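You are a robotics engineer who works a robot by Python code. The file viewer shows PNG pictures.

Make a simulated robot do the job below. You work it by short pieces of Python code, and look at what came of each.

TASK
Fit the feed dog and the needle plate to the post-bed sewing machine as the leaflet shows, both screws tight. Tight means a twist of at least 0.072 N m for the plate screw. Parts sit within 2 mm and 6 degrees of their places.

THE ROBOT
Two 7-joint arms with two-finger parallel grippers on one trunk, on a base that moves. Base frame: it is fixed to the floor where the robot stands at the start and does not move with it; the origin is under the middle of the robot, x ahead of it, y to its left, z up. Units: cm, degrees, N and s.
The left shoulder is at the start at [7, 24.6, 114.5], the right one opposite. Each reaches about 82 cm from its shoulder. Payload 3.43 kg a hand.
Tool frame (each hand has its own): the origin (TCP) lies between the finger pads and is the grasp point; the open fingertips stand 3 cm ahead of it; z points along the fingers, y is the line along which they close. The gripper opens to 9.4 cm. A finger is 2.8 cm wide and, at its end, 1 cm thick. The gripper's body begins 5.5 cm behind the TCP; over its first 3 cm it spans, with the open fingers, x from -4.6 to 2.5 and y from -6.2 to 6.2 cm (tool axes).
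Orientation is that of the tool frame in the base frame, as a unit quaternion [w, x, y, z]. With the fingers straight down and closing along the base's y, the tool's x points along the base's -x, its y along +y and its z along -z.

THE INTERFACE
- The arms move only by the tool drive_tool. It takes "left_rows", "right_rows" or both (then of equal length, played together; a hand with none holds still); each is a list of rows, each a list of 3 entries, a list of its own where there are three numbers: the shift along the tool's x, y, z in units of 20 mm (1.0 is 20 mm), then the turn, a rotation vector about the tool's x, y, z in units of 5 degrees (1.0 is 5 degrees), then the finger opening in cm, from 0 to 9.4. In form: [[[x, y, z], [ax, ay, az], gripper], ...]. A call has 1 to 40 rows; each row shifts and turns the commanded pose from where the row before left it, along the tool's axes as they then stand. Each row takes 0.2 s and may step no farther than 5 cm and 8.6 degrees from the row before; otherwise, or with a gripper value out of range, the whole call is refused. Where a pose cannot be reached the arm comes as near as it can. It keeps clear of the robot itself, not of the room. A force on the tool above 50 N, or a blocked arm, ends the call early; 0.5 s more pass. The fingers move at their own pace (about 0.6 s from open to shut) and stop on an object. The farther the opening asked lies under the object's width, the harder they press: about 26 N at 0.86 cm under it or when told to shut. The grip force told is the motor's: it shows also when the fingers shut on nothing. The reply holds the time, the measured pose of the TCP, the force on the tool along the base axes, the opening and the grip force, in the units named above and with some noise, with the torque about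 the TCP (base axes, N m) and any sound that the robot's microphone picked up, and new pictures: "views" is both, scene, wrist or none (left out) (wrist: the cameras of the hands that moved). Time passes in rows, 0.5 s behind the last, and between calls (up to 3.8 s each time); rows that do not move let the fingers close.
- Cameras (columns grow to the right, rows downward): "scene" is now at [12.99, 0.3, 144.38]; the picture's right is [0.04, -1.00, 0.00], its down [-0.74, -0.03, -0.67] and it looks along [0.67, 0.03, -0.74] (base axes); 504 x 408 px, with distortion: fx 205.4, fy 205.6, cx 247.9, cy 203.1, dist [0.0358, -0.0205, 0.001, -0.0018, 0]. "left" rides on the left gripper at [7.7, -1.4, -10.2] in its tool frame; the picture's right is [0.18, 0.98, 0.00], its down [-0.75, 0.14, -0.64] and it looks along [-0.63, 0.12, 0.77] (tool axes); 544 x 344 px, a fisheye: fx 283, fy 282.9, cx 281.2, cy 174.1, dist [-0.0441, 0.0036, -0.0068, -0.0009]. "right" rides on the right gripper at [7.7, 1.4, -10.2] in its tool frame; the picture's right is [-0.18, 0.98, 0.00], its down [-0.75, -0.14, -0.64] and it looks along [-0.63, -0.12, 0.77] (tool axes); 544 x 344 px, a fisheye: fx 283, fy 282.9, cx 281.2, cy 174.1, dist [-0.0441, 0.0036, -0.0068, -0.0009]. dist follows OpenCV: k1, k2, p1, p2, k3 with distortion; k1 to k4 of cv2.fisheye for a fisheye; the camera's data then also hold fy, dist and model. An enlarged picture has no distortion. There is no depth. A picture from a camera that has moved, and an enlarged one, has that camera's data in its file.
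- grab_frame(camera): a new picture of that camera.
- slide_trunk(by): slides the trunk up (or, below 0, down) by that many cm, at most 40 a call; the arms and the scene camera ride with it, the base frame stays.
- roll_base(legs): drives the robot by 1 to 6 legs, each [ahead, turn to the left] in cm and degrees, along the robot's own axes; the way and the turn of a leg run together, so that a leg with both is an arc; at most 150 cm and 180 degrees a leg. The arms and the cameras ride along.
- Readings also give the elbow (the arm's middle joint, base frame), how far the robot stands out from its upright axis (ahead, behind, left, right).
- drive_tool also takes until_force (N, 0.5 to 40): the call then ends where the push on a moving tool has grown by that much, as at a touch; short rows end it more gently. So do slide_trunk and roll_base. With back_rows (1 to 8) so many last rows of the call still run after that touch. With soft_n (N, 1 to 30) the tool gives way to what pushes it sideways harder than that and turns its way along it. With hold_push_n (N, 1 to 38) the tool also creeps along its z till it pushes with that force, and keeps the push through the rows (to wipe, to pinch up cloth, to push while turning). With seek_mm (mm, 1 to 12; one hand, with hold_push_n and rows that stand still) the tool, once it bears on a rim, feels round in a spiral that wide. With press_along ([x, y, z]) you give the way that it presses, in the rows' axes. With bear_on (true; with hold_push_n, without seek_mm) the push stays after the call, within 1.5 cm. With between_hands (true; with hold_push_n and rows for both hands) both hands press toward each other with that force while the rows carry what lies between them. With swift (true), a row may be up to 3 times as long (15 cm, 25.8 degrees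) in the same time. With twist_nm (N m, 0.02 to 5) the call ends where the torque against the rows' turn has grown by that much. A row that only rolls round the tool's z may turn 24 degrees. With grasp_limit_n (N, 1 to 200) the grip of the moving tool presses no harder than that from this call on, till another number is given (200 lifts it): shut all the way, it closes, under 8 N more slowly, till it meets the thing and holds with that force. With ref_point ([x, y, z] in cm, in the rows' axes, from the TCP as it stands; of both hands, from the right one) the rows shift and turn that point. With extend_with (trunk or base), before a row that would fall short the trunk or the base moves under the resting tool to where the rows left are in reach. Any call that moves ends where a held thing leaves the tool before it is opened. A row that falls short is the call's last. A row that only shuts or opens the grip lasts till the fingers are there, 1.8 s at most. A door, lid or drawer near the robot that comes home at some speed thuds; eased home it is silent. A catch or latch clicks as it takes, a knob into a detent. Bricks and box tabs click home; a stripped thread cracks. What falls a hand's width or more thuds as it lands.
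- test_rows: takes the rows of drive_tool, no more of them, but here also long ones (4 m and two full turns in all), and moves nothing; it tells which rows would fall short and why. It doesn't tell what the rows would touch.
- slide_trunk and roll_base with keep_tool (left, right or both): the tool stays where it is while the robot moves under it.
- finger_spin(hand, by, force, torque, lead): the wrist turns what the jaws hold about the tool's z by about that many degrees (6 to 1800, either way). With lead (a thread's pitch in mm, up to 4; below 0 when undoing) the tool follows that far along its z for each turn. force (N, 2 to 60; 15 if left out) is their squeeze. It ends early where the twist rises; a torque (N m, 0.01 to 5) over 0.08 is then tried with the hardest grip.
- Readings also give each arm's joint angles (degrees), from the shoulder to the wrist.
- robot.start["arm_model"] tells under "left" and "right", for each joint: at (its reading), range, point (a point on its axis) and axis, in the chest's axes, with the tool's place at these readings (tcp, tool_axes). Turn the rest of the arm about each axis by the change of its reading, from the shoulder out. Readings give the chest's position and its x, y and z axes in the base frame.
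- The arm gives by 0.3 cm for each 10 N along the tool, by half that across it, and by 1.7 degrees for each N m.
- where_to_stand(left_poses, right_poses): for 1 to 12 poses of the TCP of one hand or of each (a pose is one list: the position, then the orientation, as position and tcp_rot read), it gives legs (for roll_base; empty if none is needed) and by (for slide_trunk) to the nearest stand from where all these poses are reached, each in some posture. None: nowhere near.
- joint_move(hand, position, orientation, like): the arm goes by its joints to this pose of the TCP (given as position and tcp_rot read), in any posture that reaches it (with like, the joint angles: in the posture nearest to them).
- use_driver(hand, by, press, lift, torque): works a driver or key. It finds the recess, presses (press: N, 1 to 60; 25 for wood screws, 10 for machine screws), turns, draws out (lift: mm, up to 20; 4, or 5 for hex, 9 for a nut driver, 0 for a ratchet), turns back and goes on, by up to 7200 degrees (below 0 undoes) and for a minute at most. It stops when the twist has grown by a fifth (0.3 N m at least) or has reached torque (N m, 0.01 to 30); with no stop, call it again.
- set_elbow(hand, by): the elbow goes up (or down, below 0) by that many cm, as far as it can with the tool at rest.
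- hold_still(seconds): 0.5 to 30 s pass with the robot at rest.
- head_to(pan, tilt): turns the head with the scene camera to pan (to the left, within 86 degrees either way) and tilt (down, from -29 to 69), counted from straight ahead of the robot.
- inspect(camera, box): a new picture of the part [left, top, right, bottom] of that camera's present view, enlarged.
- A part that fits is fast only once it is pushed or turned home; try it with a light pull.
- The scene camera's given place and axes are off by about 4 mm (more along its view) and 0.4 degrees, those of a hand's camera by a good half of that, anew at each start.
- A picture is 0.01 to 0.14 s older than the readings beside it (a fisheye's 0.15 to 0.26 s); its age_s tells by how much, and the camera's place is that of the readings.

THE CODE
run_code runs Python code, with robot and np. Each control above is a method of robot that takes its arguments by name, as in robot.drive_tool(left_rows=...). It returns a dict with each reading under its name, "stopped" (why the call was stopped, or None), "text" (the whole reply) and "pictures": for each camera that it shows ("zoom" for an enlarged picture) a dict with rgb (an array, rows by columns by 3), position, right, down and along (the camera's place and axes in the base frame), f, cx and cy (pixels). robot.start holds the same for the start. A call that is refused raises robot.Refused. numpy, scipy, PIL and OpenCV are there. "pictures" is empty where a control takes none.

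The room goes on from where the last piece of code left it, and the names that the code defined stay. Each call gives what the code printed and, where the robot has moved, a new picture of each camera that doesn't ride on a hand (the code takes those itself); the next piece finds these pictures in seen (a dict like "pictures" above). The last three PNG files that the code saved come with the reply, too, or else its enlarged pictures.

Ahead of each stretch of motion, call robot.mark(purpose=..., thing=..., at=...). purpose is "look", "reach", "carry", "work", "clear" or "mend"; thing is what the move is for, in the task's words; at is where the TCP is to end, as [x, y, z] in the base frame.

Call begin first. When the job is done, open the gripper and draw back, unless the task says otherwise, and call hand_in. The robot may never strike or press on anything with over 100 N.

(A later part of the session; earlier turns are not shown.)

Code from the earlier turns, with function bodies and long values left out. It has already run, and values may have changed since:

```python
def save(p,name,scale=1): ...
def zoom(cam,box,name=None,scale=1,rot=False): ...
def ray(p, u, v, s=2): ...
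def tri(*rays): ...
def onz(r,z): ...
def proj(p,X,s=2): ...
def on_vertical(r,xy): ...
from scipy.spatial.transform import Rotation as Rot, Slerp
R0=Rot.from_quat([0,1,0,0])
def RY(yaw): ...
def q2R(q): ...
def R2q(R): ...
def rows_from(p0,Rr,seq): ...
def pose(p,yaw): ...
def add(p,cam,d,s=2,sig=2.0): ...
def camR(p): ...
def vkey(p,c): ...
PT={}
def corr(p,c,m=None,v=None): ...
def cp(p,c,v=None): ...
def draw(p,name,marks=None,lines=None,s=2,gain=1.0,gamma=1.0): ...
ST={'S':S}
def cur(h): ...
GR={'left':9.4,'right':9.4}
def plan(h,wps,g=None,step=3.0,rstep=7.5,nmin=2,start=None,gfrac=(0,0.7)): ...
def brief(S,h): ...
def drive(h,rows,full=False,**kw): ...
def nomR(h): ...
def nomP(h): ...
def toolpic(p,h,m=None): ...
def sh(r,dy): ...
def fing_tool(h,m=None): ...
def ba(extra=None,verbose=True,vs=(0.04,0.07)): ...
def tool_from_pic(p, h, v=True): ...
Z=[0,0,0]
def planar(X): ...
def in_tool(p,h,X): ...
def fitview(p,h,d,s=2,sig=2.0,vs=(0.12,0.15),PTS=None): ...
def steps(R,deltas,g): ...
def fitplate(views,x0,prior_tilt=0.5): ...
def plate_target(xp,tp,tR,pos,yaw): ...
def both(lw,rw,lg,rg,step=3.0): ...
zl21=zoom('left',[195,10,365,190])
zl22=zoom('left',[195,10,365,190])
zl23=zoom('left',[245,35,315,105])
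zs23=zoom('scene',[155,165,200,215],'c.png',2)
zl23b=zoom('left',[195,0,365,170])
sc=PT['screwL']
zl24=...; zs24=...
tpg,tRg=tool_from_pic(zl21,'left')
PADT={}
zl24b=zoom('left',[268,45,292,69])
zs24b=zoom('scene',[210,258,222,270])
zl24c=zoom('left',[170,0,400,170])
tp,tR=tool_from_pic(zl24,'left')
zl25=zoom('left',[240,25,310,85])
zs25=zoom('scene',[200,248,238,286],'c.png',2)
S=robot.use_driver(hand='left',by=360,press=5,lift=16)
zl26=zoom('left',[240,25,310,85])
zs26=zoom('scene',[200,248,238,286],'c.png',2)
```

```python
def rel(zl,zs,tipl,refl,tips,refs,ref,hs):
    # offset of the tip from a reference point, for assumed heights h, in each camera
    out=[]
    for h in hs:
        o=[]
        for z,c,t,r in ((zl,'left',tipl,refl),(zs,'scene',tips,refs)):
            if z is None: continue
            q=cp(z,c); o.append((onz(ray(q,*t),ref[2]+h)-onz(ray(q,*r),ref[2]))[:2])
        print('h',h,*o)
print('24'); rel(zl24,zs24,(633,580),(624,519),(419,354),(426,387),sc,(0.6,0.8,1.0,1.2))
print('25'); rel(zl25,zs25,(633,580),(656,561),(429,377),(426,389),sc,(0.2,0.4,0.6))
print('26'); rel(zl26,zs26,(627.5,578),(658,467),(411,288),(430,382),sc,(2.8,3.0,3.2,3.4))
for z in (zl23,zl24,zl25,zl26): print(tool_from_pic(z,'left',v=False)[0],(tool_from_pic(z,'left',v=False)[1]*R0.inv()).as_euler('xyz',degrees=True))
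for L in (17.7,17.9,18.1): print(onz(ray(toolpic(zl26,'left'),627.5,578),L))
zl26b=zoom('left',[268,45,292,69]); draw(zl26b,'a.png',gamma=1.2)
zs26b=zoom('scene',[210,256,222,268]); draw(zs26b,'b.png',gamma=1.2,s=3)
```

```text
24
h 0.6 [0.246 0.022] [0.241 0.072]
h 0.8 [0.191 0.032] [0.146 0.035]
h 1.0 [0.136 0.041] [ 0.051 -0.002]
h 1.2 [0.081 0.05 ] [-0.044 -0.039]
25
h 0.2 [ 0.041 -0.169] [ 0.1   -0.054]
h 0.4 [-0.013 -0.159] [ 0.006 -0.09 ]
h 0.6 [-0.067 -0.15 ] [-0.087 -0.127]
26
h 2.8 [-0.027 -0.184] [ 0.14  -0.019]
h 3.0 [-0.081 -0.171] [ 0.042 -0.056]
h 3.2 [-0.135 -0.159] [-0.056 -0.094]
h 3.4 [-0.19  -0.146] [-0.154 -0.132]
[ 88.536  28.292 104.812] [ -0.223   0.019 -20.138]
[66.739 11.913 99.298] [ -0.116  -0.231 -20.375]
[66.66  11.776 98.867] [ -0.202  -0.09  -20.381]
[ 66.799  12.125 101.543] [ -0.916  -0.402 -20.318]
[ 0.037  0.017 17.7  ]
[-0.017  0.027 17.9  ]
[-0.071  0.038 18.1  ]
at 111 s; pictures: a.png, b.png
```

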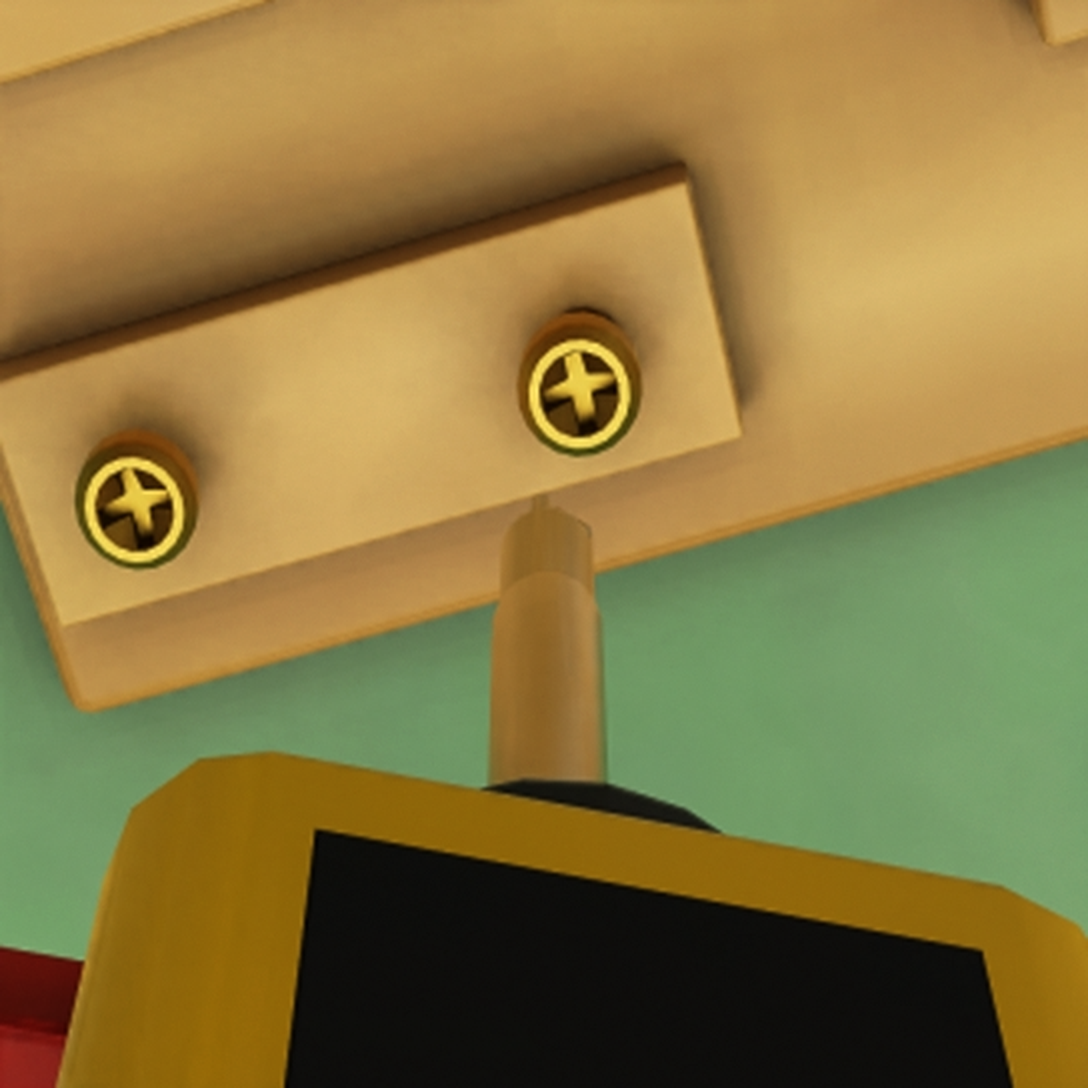

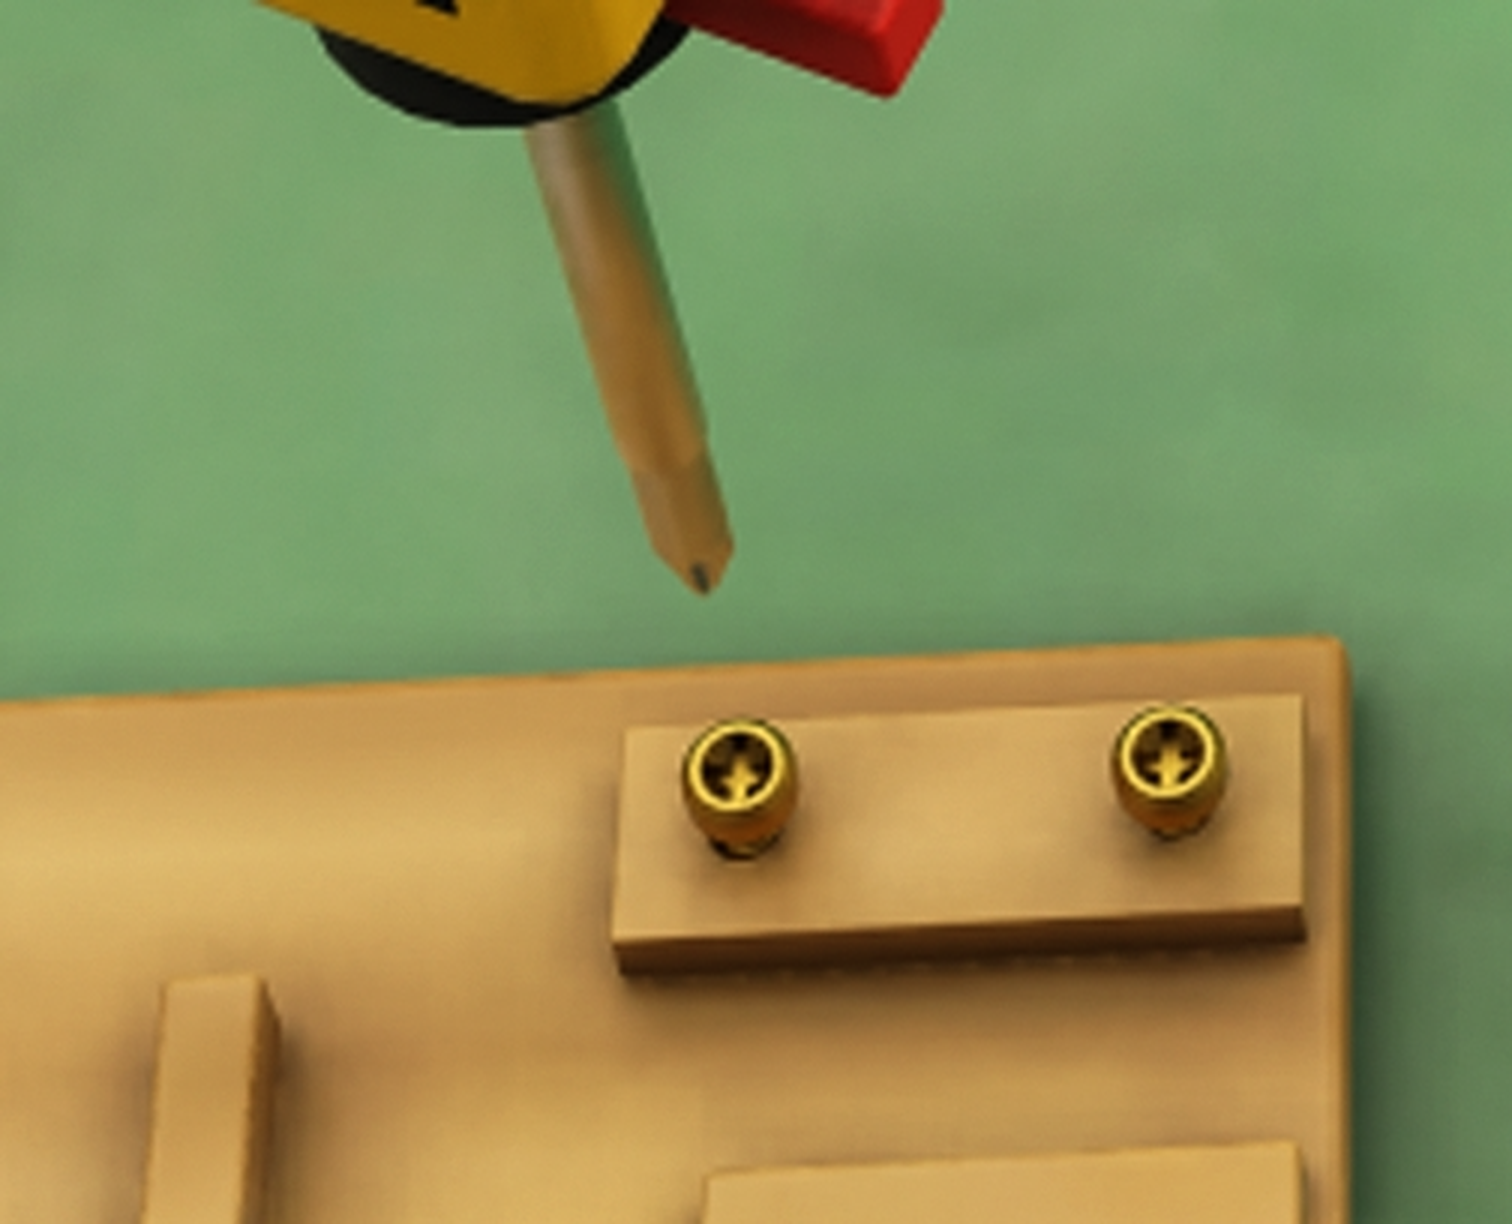

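```python
TIP=np.array([0.0,0.03,17.85])
robot.mark(purpose='mend',thing='first plate screw',at=[66.9,12.0,98.7])
tp,tR=tool_from_pic(zl26,'left',v=False)
tR=Rot.from_euler('xy',[-0.95,-0.40],degrees=True); tR=Rot.from_euler('xyz',[-0.95,-0.40,-20.3],degrees=True)*R0
tipnow=tp+tR.apply(TIP)
tiptgt=tipnow+np.array([0.08,0.15,-2.85])
Rd=RY(-20.3)
rows=plan('left',[(tiptgt-Rd.apply(TIP),Rd)],step=0.9,start=(tp,tR))
S=drive('left',rows)
zl27=zoom('left',[240,25,310,85]); draw(zl27,'a.png',gamma=1.1)
zs27=zoom('scene',[200,248,238,286],'c.png',2)
```

```text
left t 112.3 pos [66.94, 11.8, 98.79] rpy [ -0.23  -0.04 -20.15] F [-0.8, -0.1, -2.7] T [-0.03, 0.03, -0.01] w 4.62 gf 25.4 stopped None J [160.2, -8.1, 17.4, 115.7, 15.6, -50.2, 10.2] chest [23.86, 0.08, 114.33]
  > left joints allow a turn about the tool's z of: [290.0, -40.0]
at 112 s; pictures: scene, a.png, c.png
```

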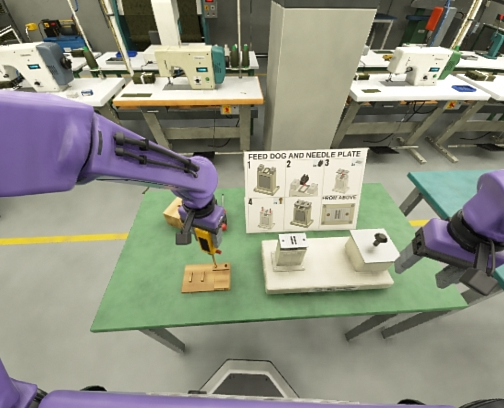

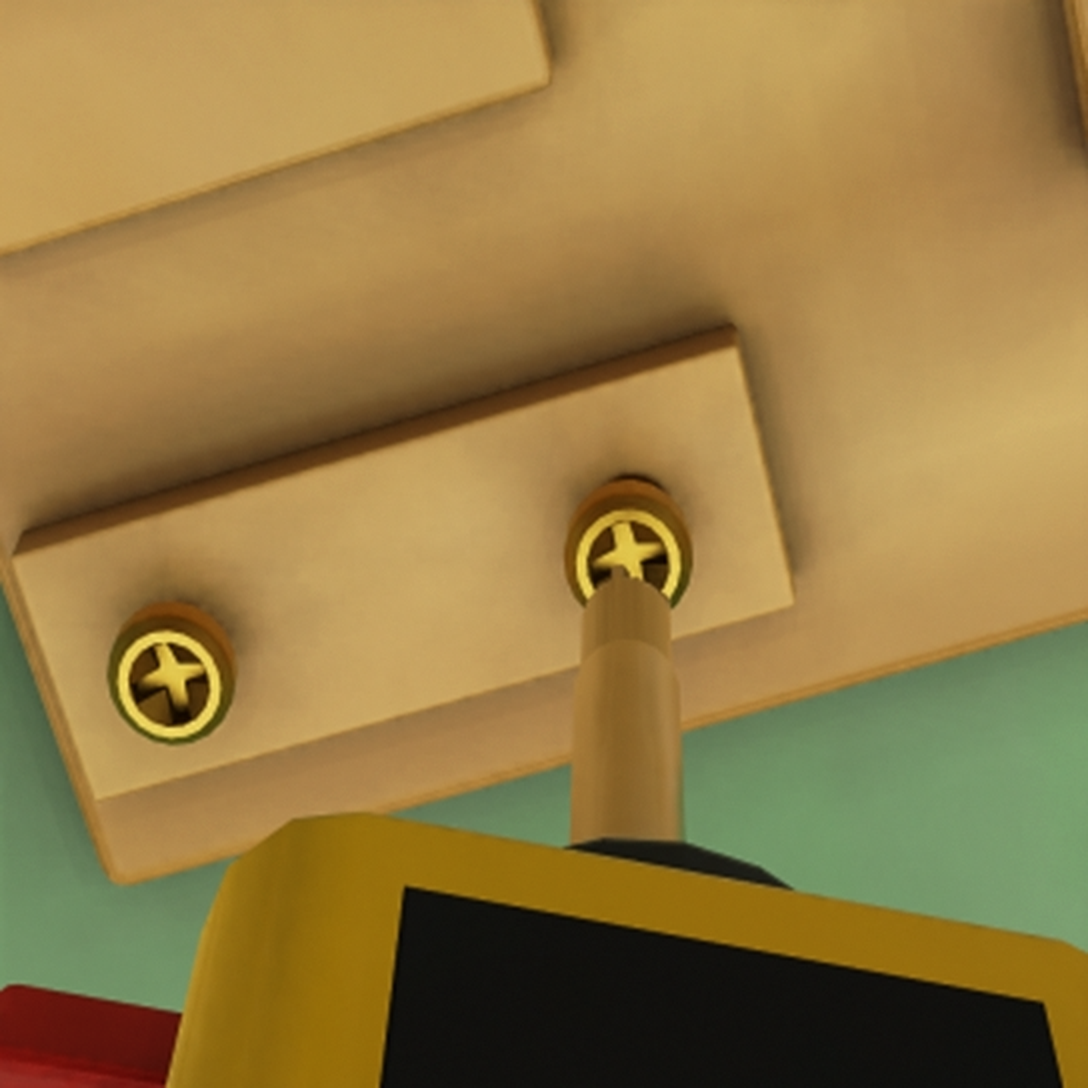

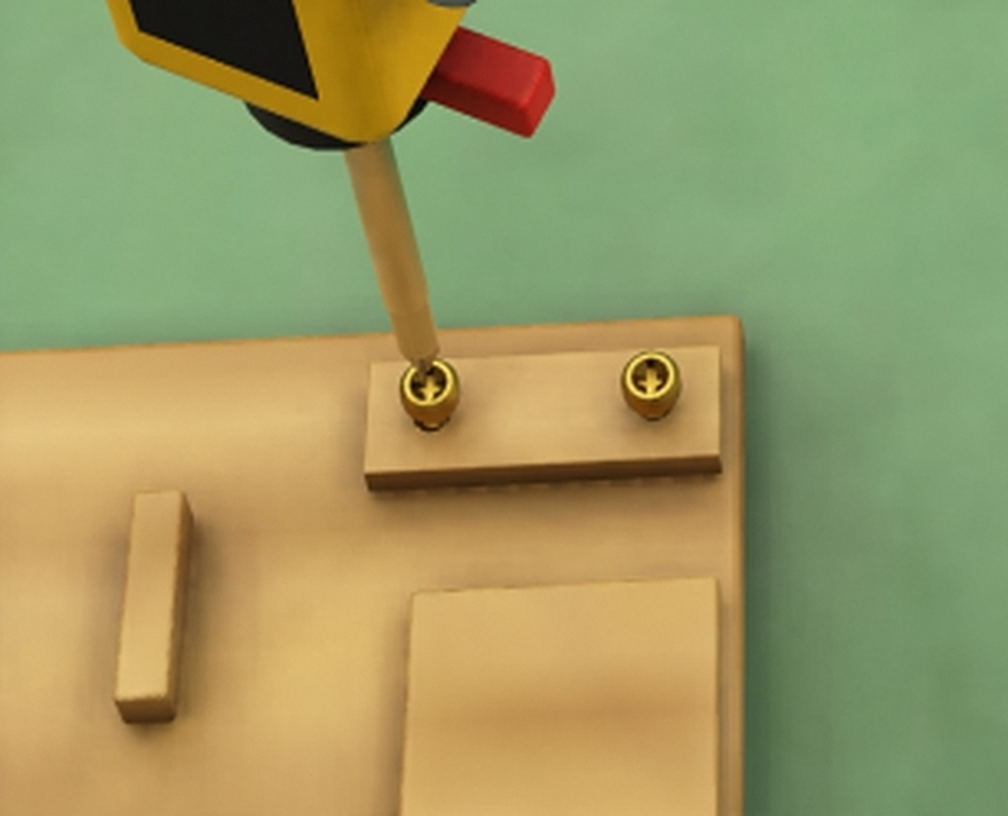

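```python
rel(zl27,zs27,(627.5,578),(628,560),(425,369),(430,382),sc,(0.3,0.4,0.5,0.6))
tp,tR=cur('left')
S=drive('left',steps(tR,[[-0.01,0.01,-0.15]]*2+[[0,0,-0.1]]*10,0),until_force=4)
zl28=zoom('left',[240,25,310,85]); draw(zl28,'a.png',gamma=1.1)
zs28=zoom('scene',[200,248,238,286],'c.png',2)
print(tool_from_pic(zl27,'left',v=False)[0],tool_from_pic(zl28,'left',v=False)[0])
```

```text
h 0.3 [ 0.034 -0.009] [0.064 0.051]
h 0.4 [ 0.007 -0.004] [0.017 0.033]
h 0.5 [-0.02   0.001] [-0.03   0.014]
h 0.6 [-0.047  0.006] [-0.077 -0.004]
left t 114.9 pos [66.88, 11.96, 97.9] rpy [ -0.23  -0.04 -20.28] F [-0.8, 0.4, -1.6] T [-0.03, -0.06, 0.03] w 4.62 gf 25.4 stopped stopped in row 11 (left hand): the force on the tool changed by as much as was asked; the commanded pose now lies on the row's line, as far along as the tool got J [159.2, -8.3, 17.3, 116.1, 15.1, -48.5, 9.7] chest [23.86, 0.09, 114.32]
  > left joints allow a turn about the tool's z of: [290.0, -40.0]
  > stopped in row 11 (left hand): the force on the tool changed by as much as was asked; the commanded pose now lies on the row's line, as far along as the tool got
[66.964 11.992 98.65 ] [66.846 12.001 97.876]
at 115 s; pictures: scene, a.png, c.png
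```

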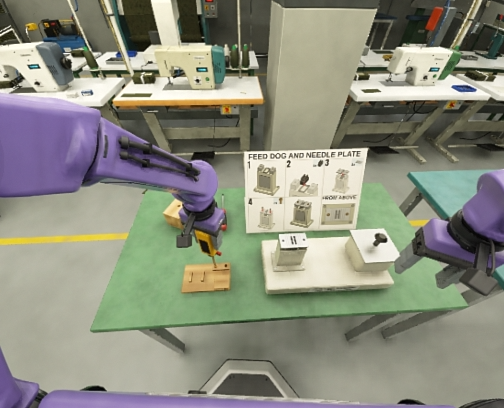

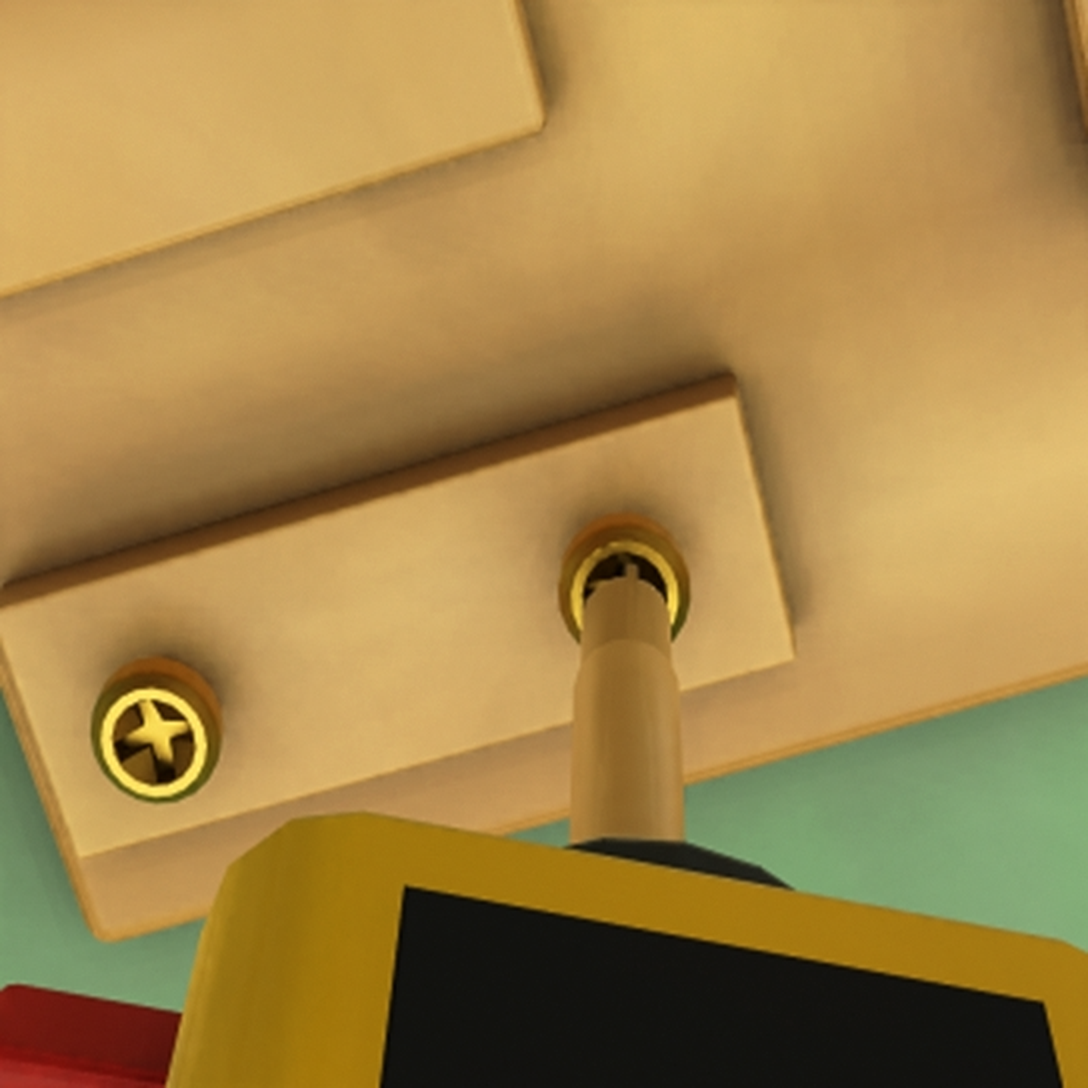

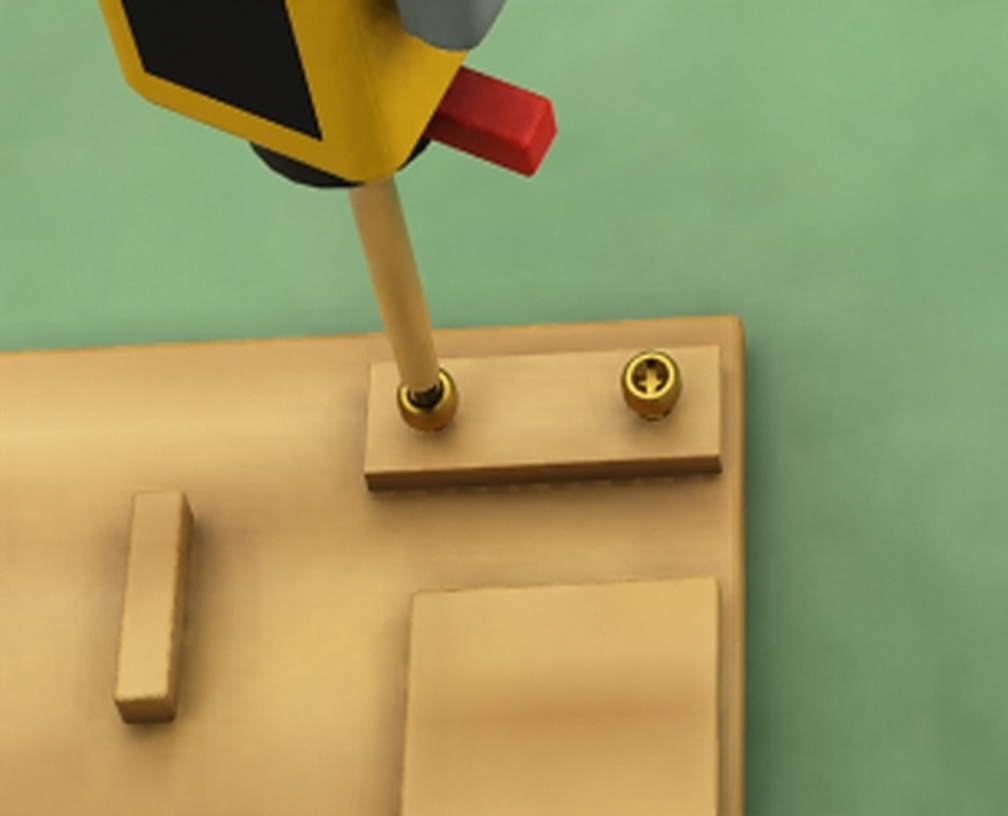

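```python
tp,tR=cur('left')
S=drive('left',steps(tR,[[0,0,0.08]]*2+[[0,0,0.14]]*4+[[0,0,0.25]]*4,0))
zl29=zoom('left',[240,25,310,85]); draw(zl29,'a.png',gamma=1.1)
zs29=zoom('scene',[200,248,238,286],'c.png',2)
```

```text
left t 117.3 pos [66.93, 11.98, 99.57] rpy [ -0.23  -0.04 -20.15] F [-0.5, -0.8, -2.4] T [0.0, -0.01, -0.01] w 4.62 gf 25.7 stopped None J [161.2, -7.6, 17.5, 115.7, 15.7, -51.4, 10.7] chest [23.86, 0.08, 114.33]
  > left joints allow a turn about the tool's z of: [290.0, -40.0]
at 117 s; pictures: scene, a.png, c.png
```

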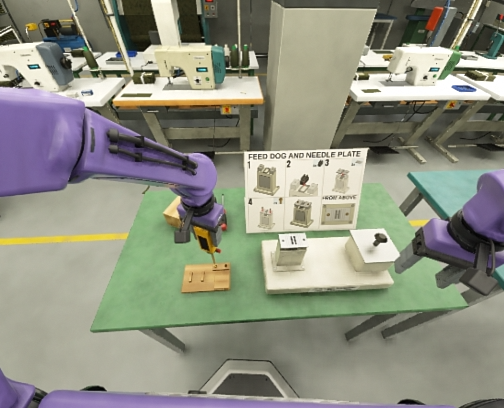

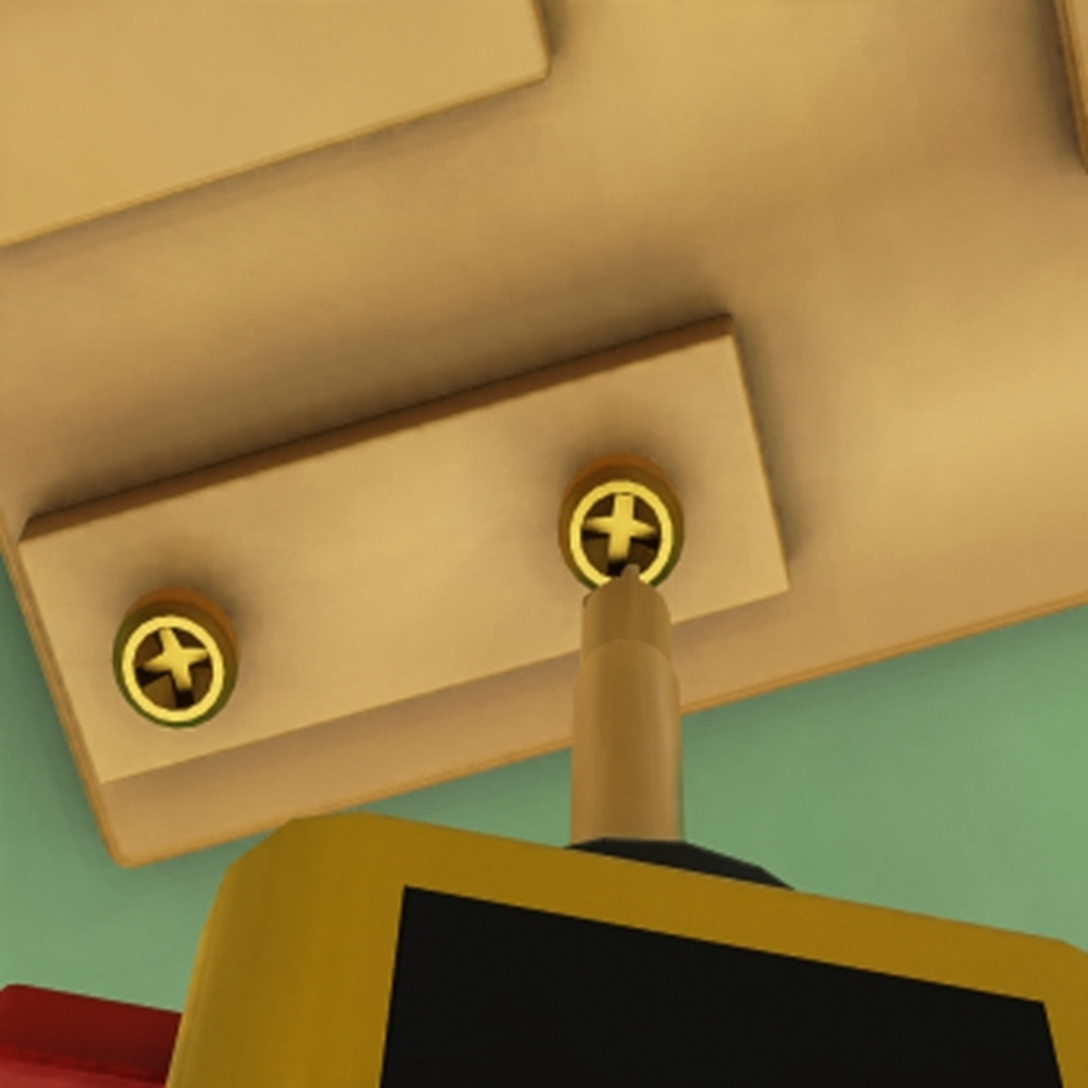

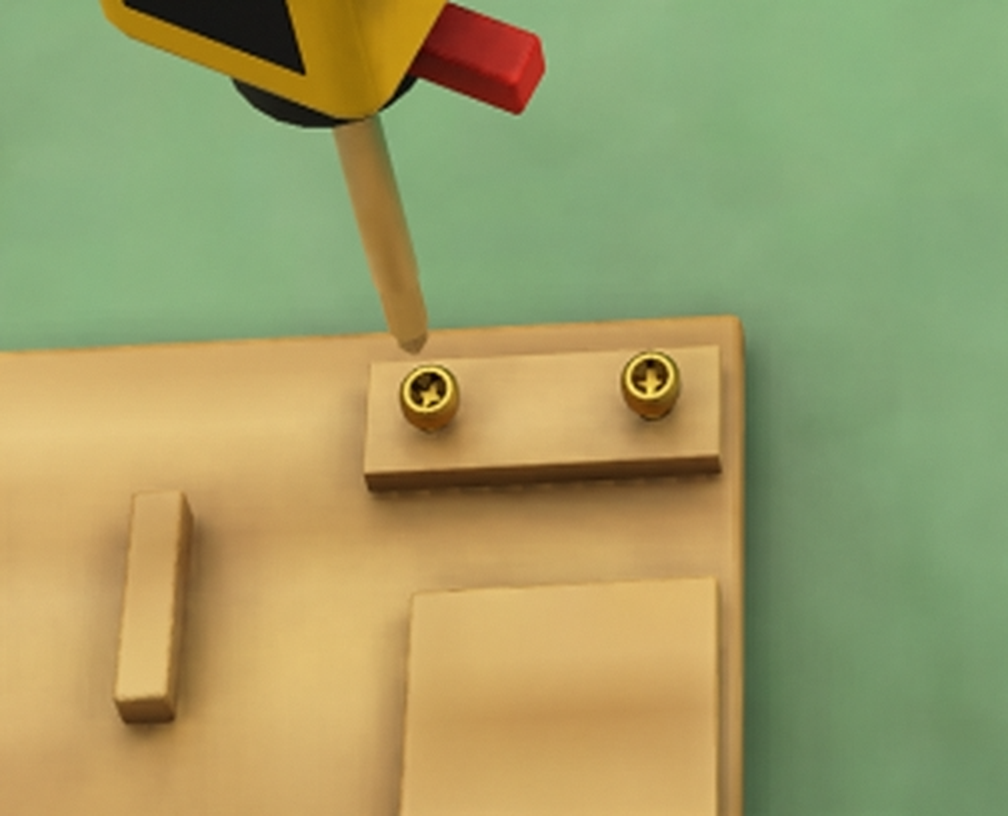

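```python
sR=PT['screwR']
Rs=RY(-21)
lw=[((67.5,14,103.5),RY(-20.2)),((73,31,109),RY(-20.2))]
rw=[((58.5,-18,106),Rs),((64.5,2,99.5),Rs),((sR[0],sR[1],86.0),Rs)]
rr=plan('right',rw,g=2.0,step=3.2)
lr=plan('left',lw,g=0,step=3.0); lr=lr+[[Z,Z,0]]*(len(rr)-len(lr))
t=robot.test_rows(left_rows=lr,right_rows=rr)['text']; print(len(lr),len(rr),t)
if t.startswith('every'):
    robot.mark(purpose='reach',thing='first plate screw',at=[67.2,8.6,82.8])
    S=robot.drive_tool(left_rows=lr,right_rows=rr); ST['S']=S; GR.update(left=0,right=2.0); brief(S,'left'); brief(S,'right')
    zr30=zoom('right',[225,70,345,180]); draw(zr30,'a.png',gamma=0.8)
    r=robot.grab_frame(camera='right'); save(r['pictures']['right'],'b.png',2)
```

```text
18 18 every row is in reach
left t 121.6 pos [73.05, 30.86, 109.24] rpy [  0.3    0.29 -20.39] F [1.0, 0.9, -3.0] T [-0.04, 0.01, 0.0] w 4.62 gf 25.8 stopped None J [163.2, 10.2, -2.4, 99.7, 10.3, -74.6, 0.0] chest [23.86, 0.13, 114.33]
right t 121.6 pos [67.02, 8.67, 85.79] rpy [ -0.09  -0.13 -21.2 ] F [0.2, 0.2, 0.6] T [0.0, 0.01, -0.01] w 2.12 gf 0.0 stopped None J [100.8, -1.6, 63.5, 85.3, 82.5, 76.6, -99.1] chest [23.86, 0.13, 114.33]
at 122 s; pictures: scene, a.png, b.png
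```

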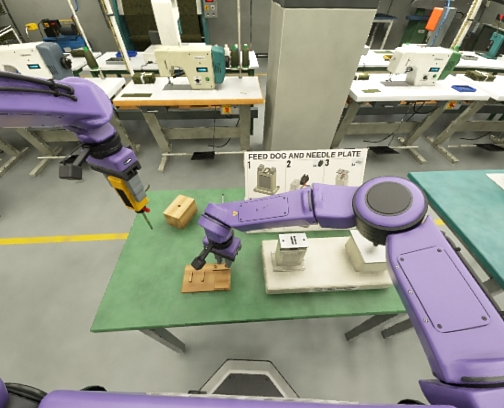

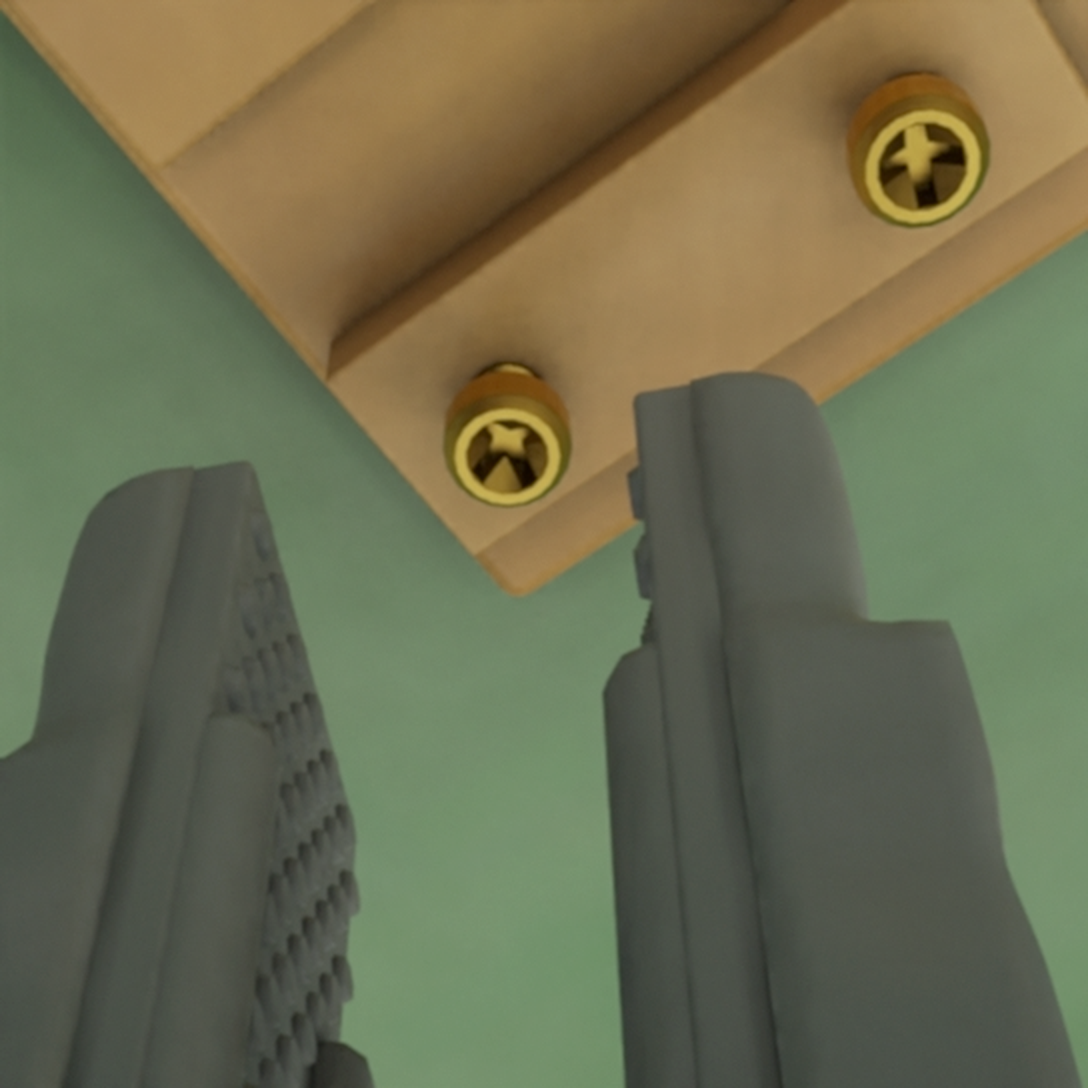

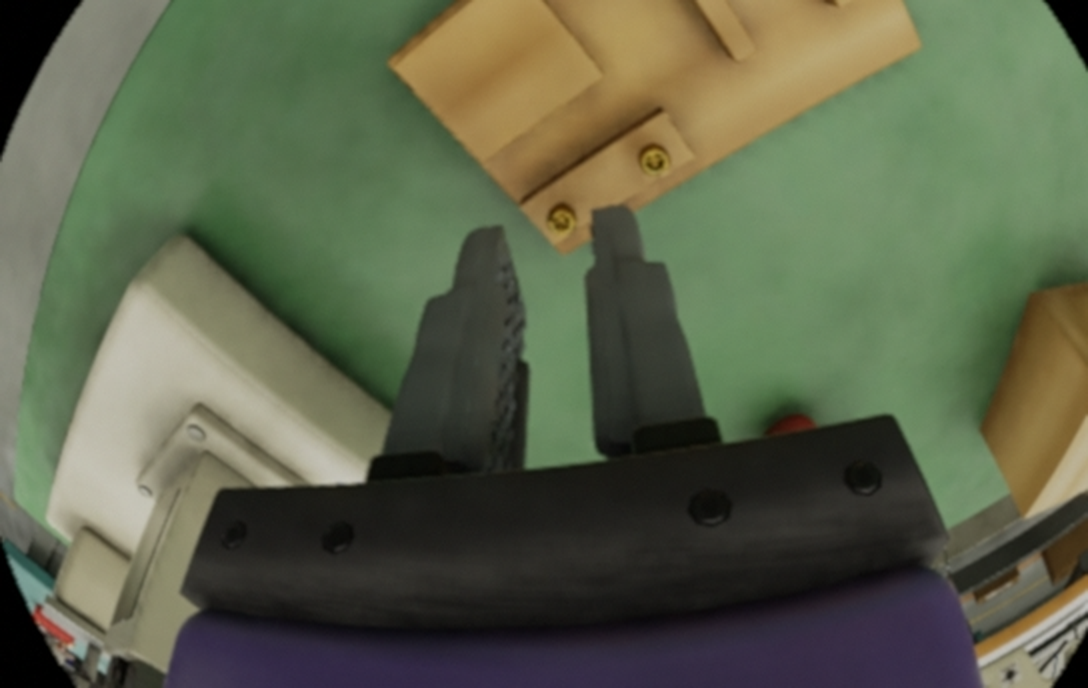

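```python
print(tool_from_pic(zr30,'right',v=False)[0])
tp,tR=fitview(zr30,'right',{'screwR':(507,455),'sblk nearR':(328,378),'dogblock farR':(162,168)},sig=5.0)
print(tp,(tR*R0.inv()).as_euler('xyz',degrees=True))
q=cp(zr30,'right'); sRn=onz(ray(q,507,455),sR[2]); sLn=onz(ray(q,920,167),sR[2]); print(sRn,sLn,sR,sc)
rows=plan('right',[((sRn[0],sRn[1],82.68),Rs)],g=1.7,step=1.1,start=(tp,tR))
S=drive('right',rows)
zr31=zoom('right',[235,85,335,175]); draw(zr31,'a.png',gamma=0.8)
print(tool_from_pic(zr31,'right',v=False)[0])
```

```text
[66.951  8.604 85.844]
view [-0.01   0.07  -0.027 -0.027  0.003 -0.046] res px [ 5.8 -2.4  0.7 -0.3 -6.4  3.5]
[66.981  8.575 85.913] [ -0.181  -0.248 -21.298]
[67.219  8.56  80.439] [66.879 11.916 80.439] [67.224  8.604 80.439] [66.91  11.992 80.441]
right t 122.9 pos [67.26, 8.49, 82.67] rpy [  0.34   0.06 -20.98] F [0.6, -0.1, 1.0] T [0.0, 0.03, 0.0] w 1.7 gf 0.1 stopped None J [96.9, -2.5, 61.7, 82.7, 81.1, 73.6, -99.0] chest [23.81, -0.04, 114.31]
  > right joints allow a turn about the tool's z of: [280.0, -70.0]
[67.243  8.496 82.57 ]
at 123 s; pictures: scene, a.png
```

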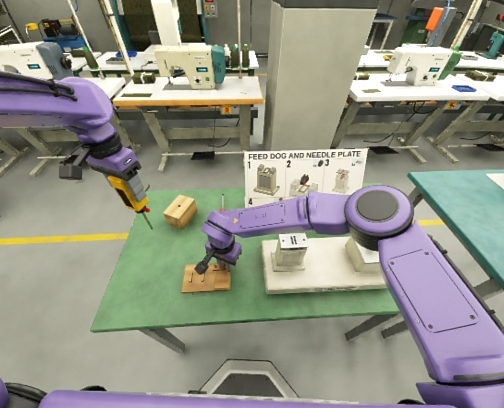

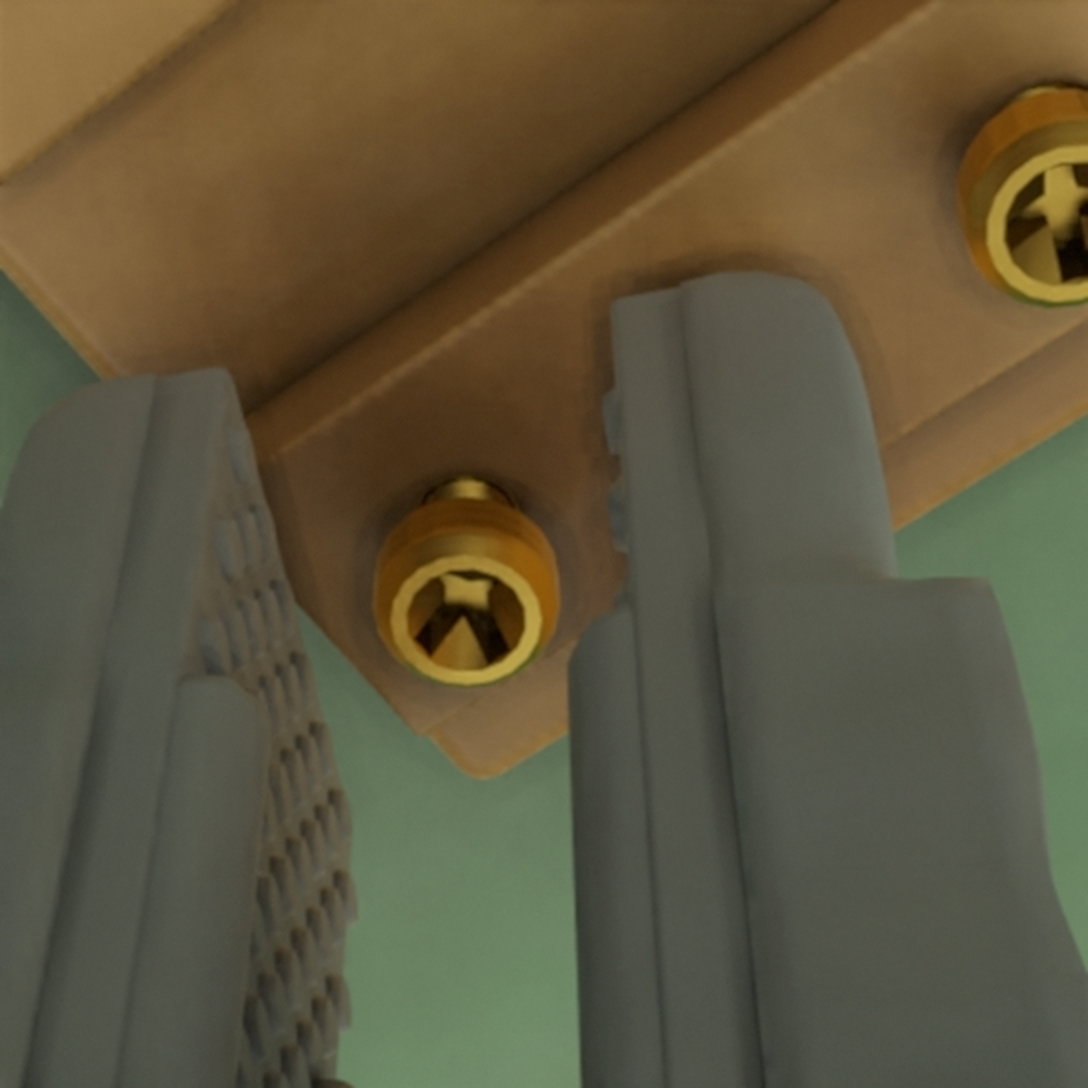

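```python
qt=toolpic(zr31,'right')
for zz in (2.1,2.2,2.3): print(onz(ray(qt,466,620),zz), np.linalg.norm(onz(ray(qt,373,595),zz+0.15)-onz(ray(qt,560,590),zz+0.15)), np.linalg.norm(onz(ray(qt,466,620),zz)-onz(ray(qt,1066,218),zz)))
q=cp(zr30,'right'); print(np.linalg.norm(onz(ray(q,444,440),80.29)-onz(ray(q,571,438),80.29)),np.linalg.norm(sRn-sLn))
print('finger tips',onz(ray(qt,230,367),2.8),onz(ray(qt,354,825),2.8),onz(ray(qt,612,300),2.8))
```

```text
[ 0.23 -0.    2.1 ] 0.8960320669832662 3.3014664258196573
[ 0.169 -0.013  2.2  ] 0.9034473309923864 3.3291316890668163
[ 0.108 -0.025  2.3  ] 0.9108625950015063 3.3567969523139762
0.898022154393111 3.3731097438659683
finger tips [ 1.379 -0.923  2.8  ] [-1.34  -0.913  2.8  ] [1.389 0.909 2.8  ]
at 123 s; pictures: none, as the robot has not moved
```

```python
S=drive('right',[[[0.055,0,0],Z,1.3]])
zr32=zoom('right',[235,85,335,175]); draw(zr32,'a.png',gamma=0.8)
print(tool_from_pic(zr32,'right',v=False)[0])
```

```text
right t 123.5 pos [67.29, 8.52, 82.63] rpy [  0.23   0.04 -20.98] F [0.4, 0.6, -0.1] T [0.0, -0.03, -0.01] w 1.26 gf 0.0 stopped None J [96.8, -2.6, 61.7, 82.6, 81.1, 73.6, -99.1] chest [23.81, -0.04, 114.31]
  > right joints allow a turn about the tool's z of: [280.0, -70.0]
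[67.28   8.514 82.529]
at 124 s; pictures: scene, a.png
```

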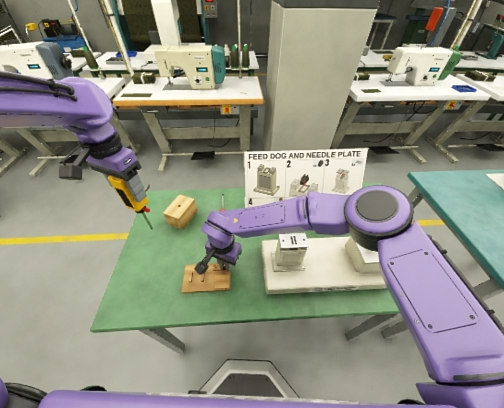

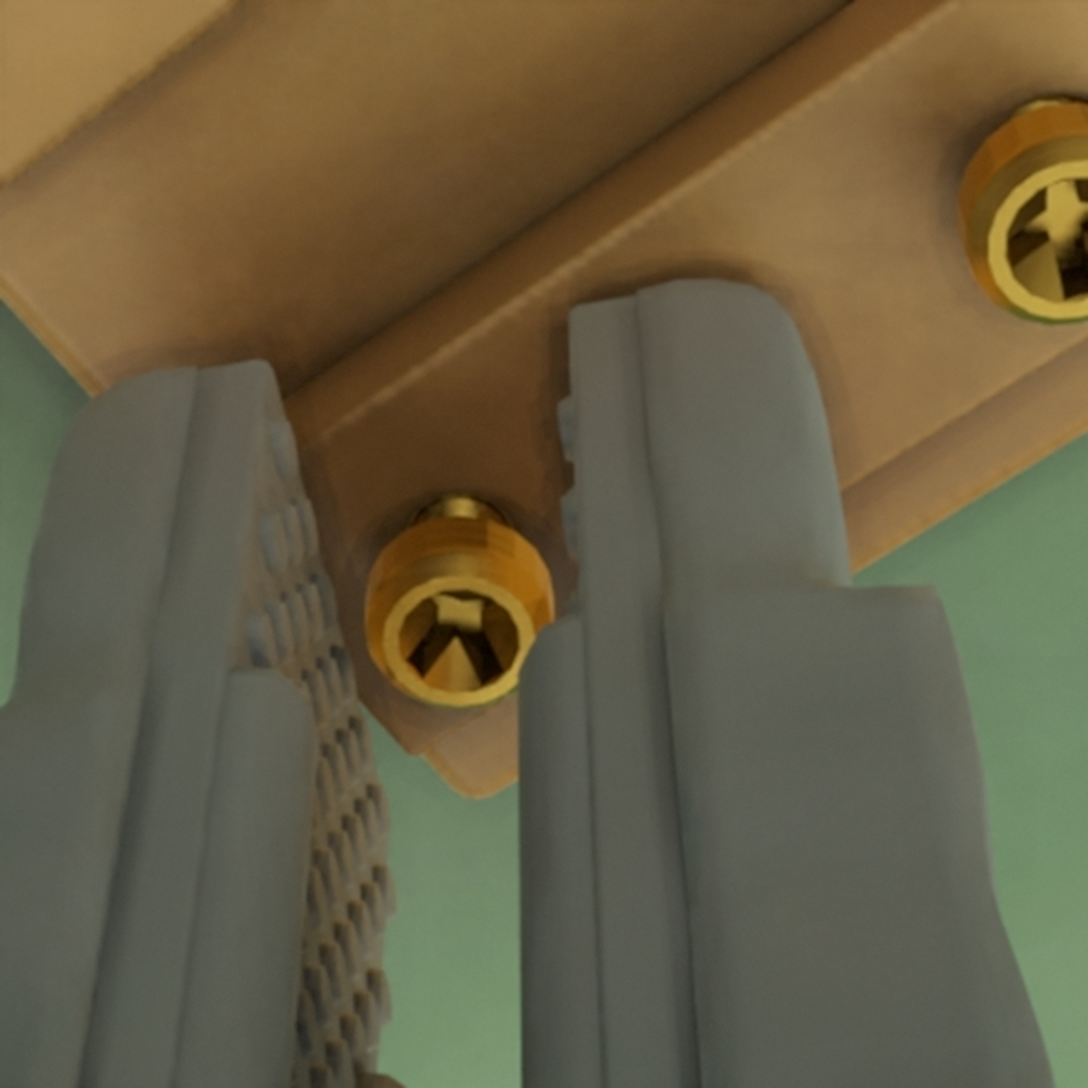

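```python
print(onz(ray(toolpic(zr32,'right'),458,641),2.18))
S=drive('right',[[Z,Z,0.8],[Z,Z,0.3],[Z,Z,0.3]])
zr33=zoom('right',[235,85,335,175]); draw(zr33,'a.png',gamma=0.8)
if 0.55<S['right_width']<1.1:
    robot.mark(purpose='carry',thing='first plate screw',at=[68.6,-14.1,98.4])
    tp,tR=cur('right')
    S=drive('right',steps(tR,[[0,0,0.25],[0,0,0.5],[0,0,0.8],[0,0,1.0]],0.3))
    zr34=zoom('right',[235,85,335,175]); draw(zr34,'b.png',gamma=0.8)
    zs34=zoom('scene',[205,245,240,280],'c.png',2)
```

```text
[ 0.073 -0.07   2.18 ]
right t 124.5 pos [67.27, 8.53, 82.66] rpy [  0.09   0.13 -20.87] F [-0.8, -1.8, -0.2] T [-0.04, 0.01, 0.0] w 0.8 gf 17.2 stopped None J [96.8, -2.7, 61.7, 82.5, 81.2, 73.8, -99.2] chest [23.8, -0.05, 114.31]
  > right joints allow a turn about the tool's z of: [280.0, -70.0]
right t 125.9 pos [67.28, 8.57, 85.04] rpy [  0.2    0.15 -20.87] F [0.9, -0.3, 0.7] T [0.0, 0.0, -0.03] w 0.8 gf 16.8 stopped None J [99.6, -1.5, 63.2, 84.5, 82.2, 75.8, -99.8] chest [23.81, -0.05, 114.31]
  > right joints allow a turn about the tool's z of: [280.0, -70.0]
at 126 s; pictures: scene, a.png, b.png, c.png
```

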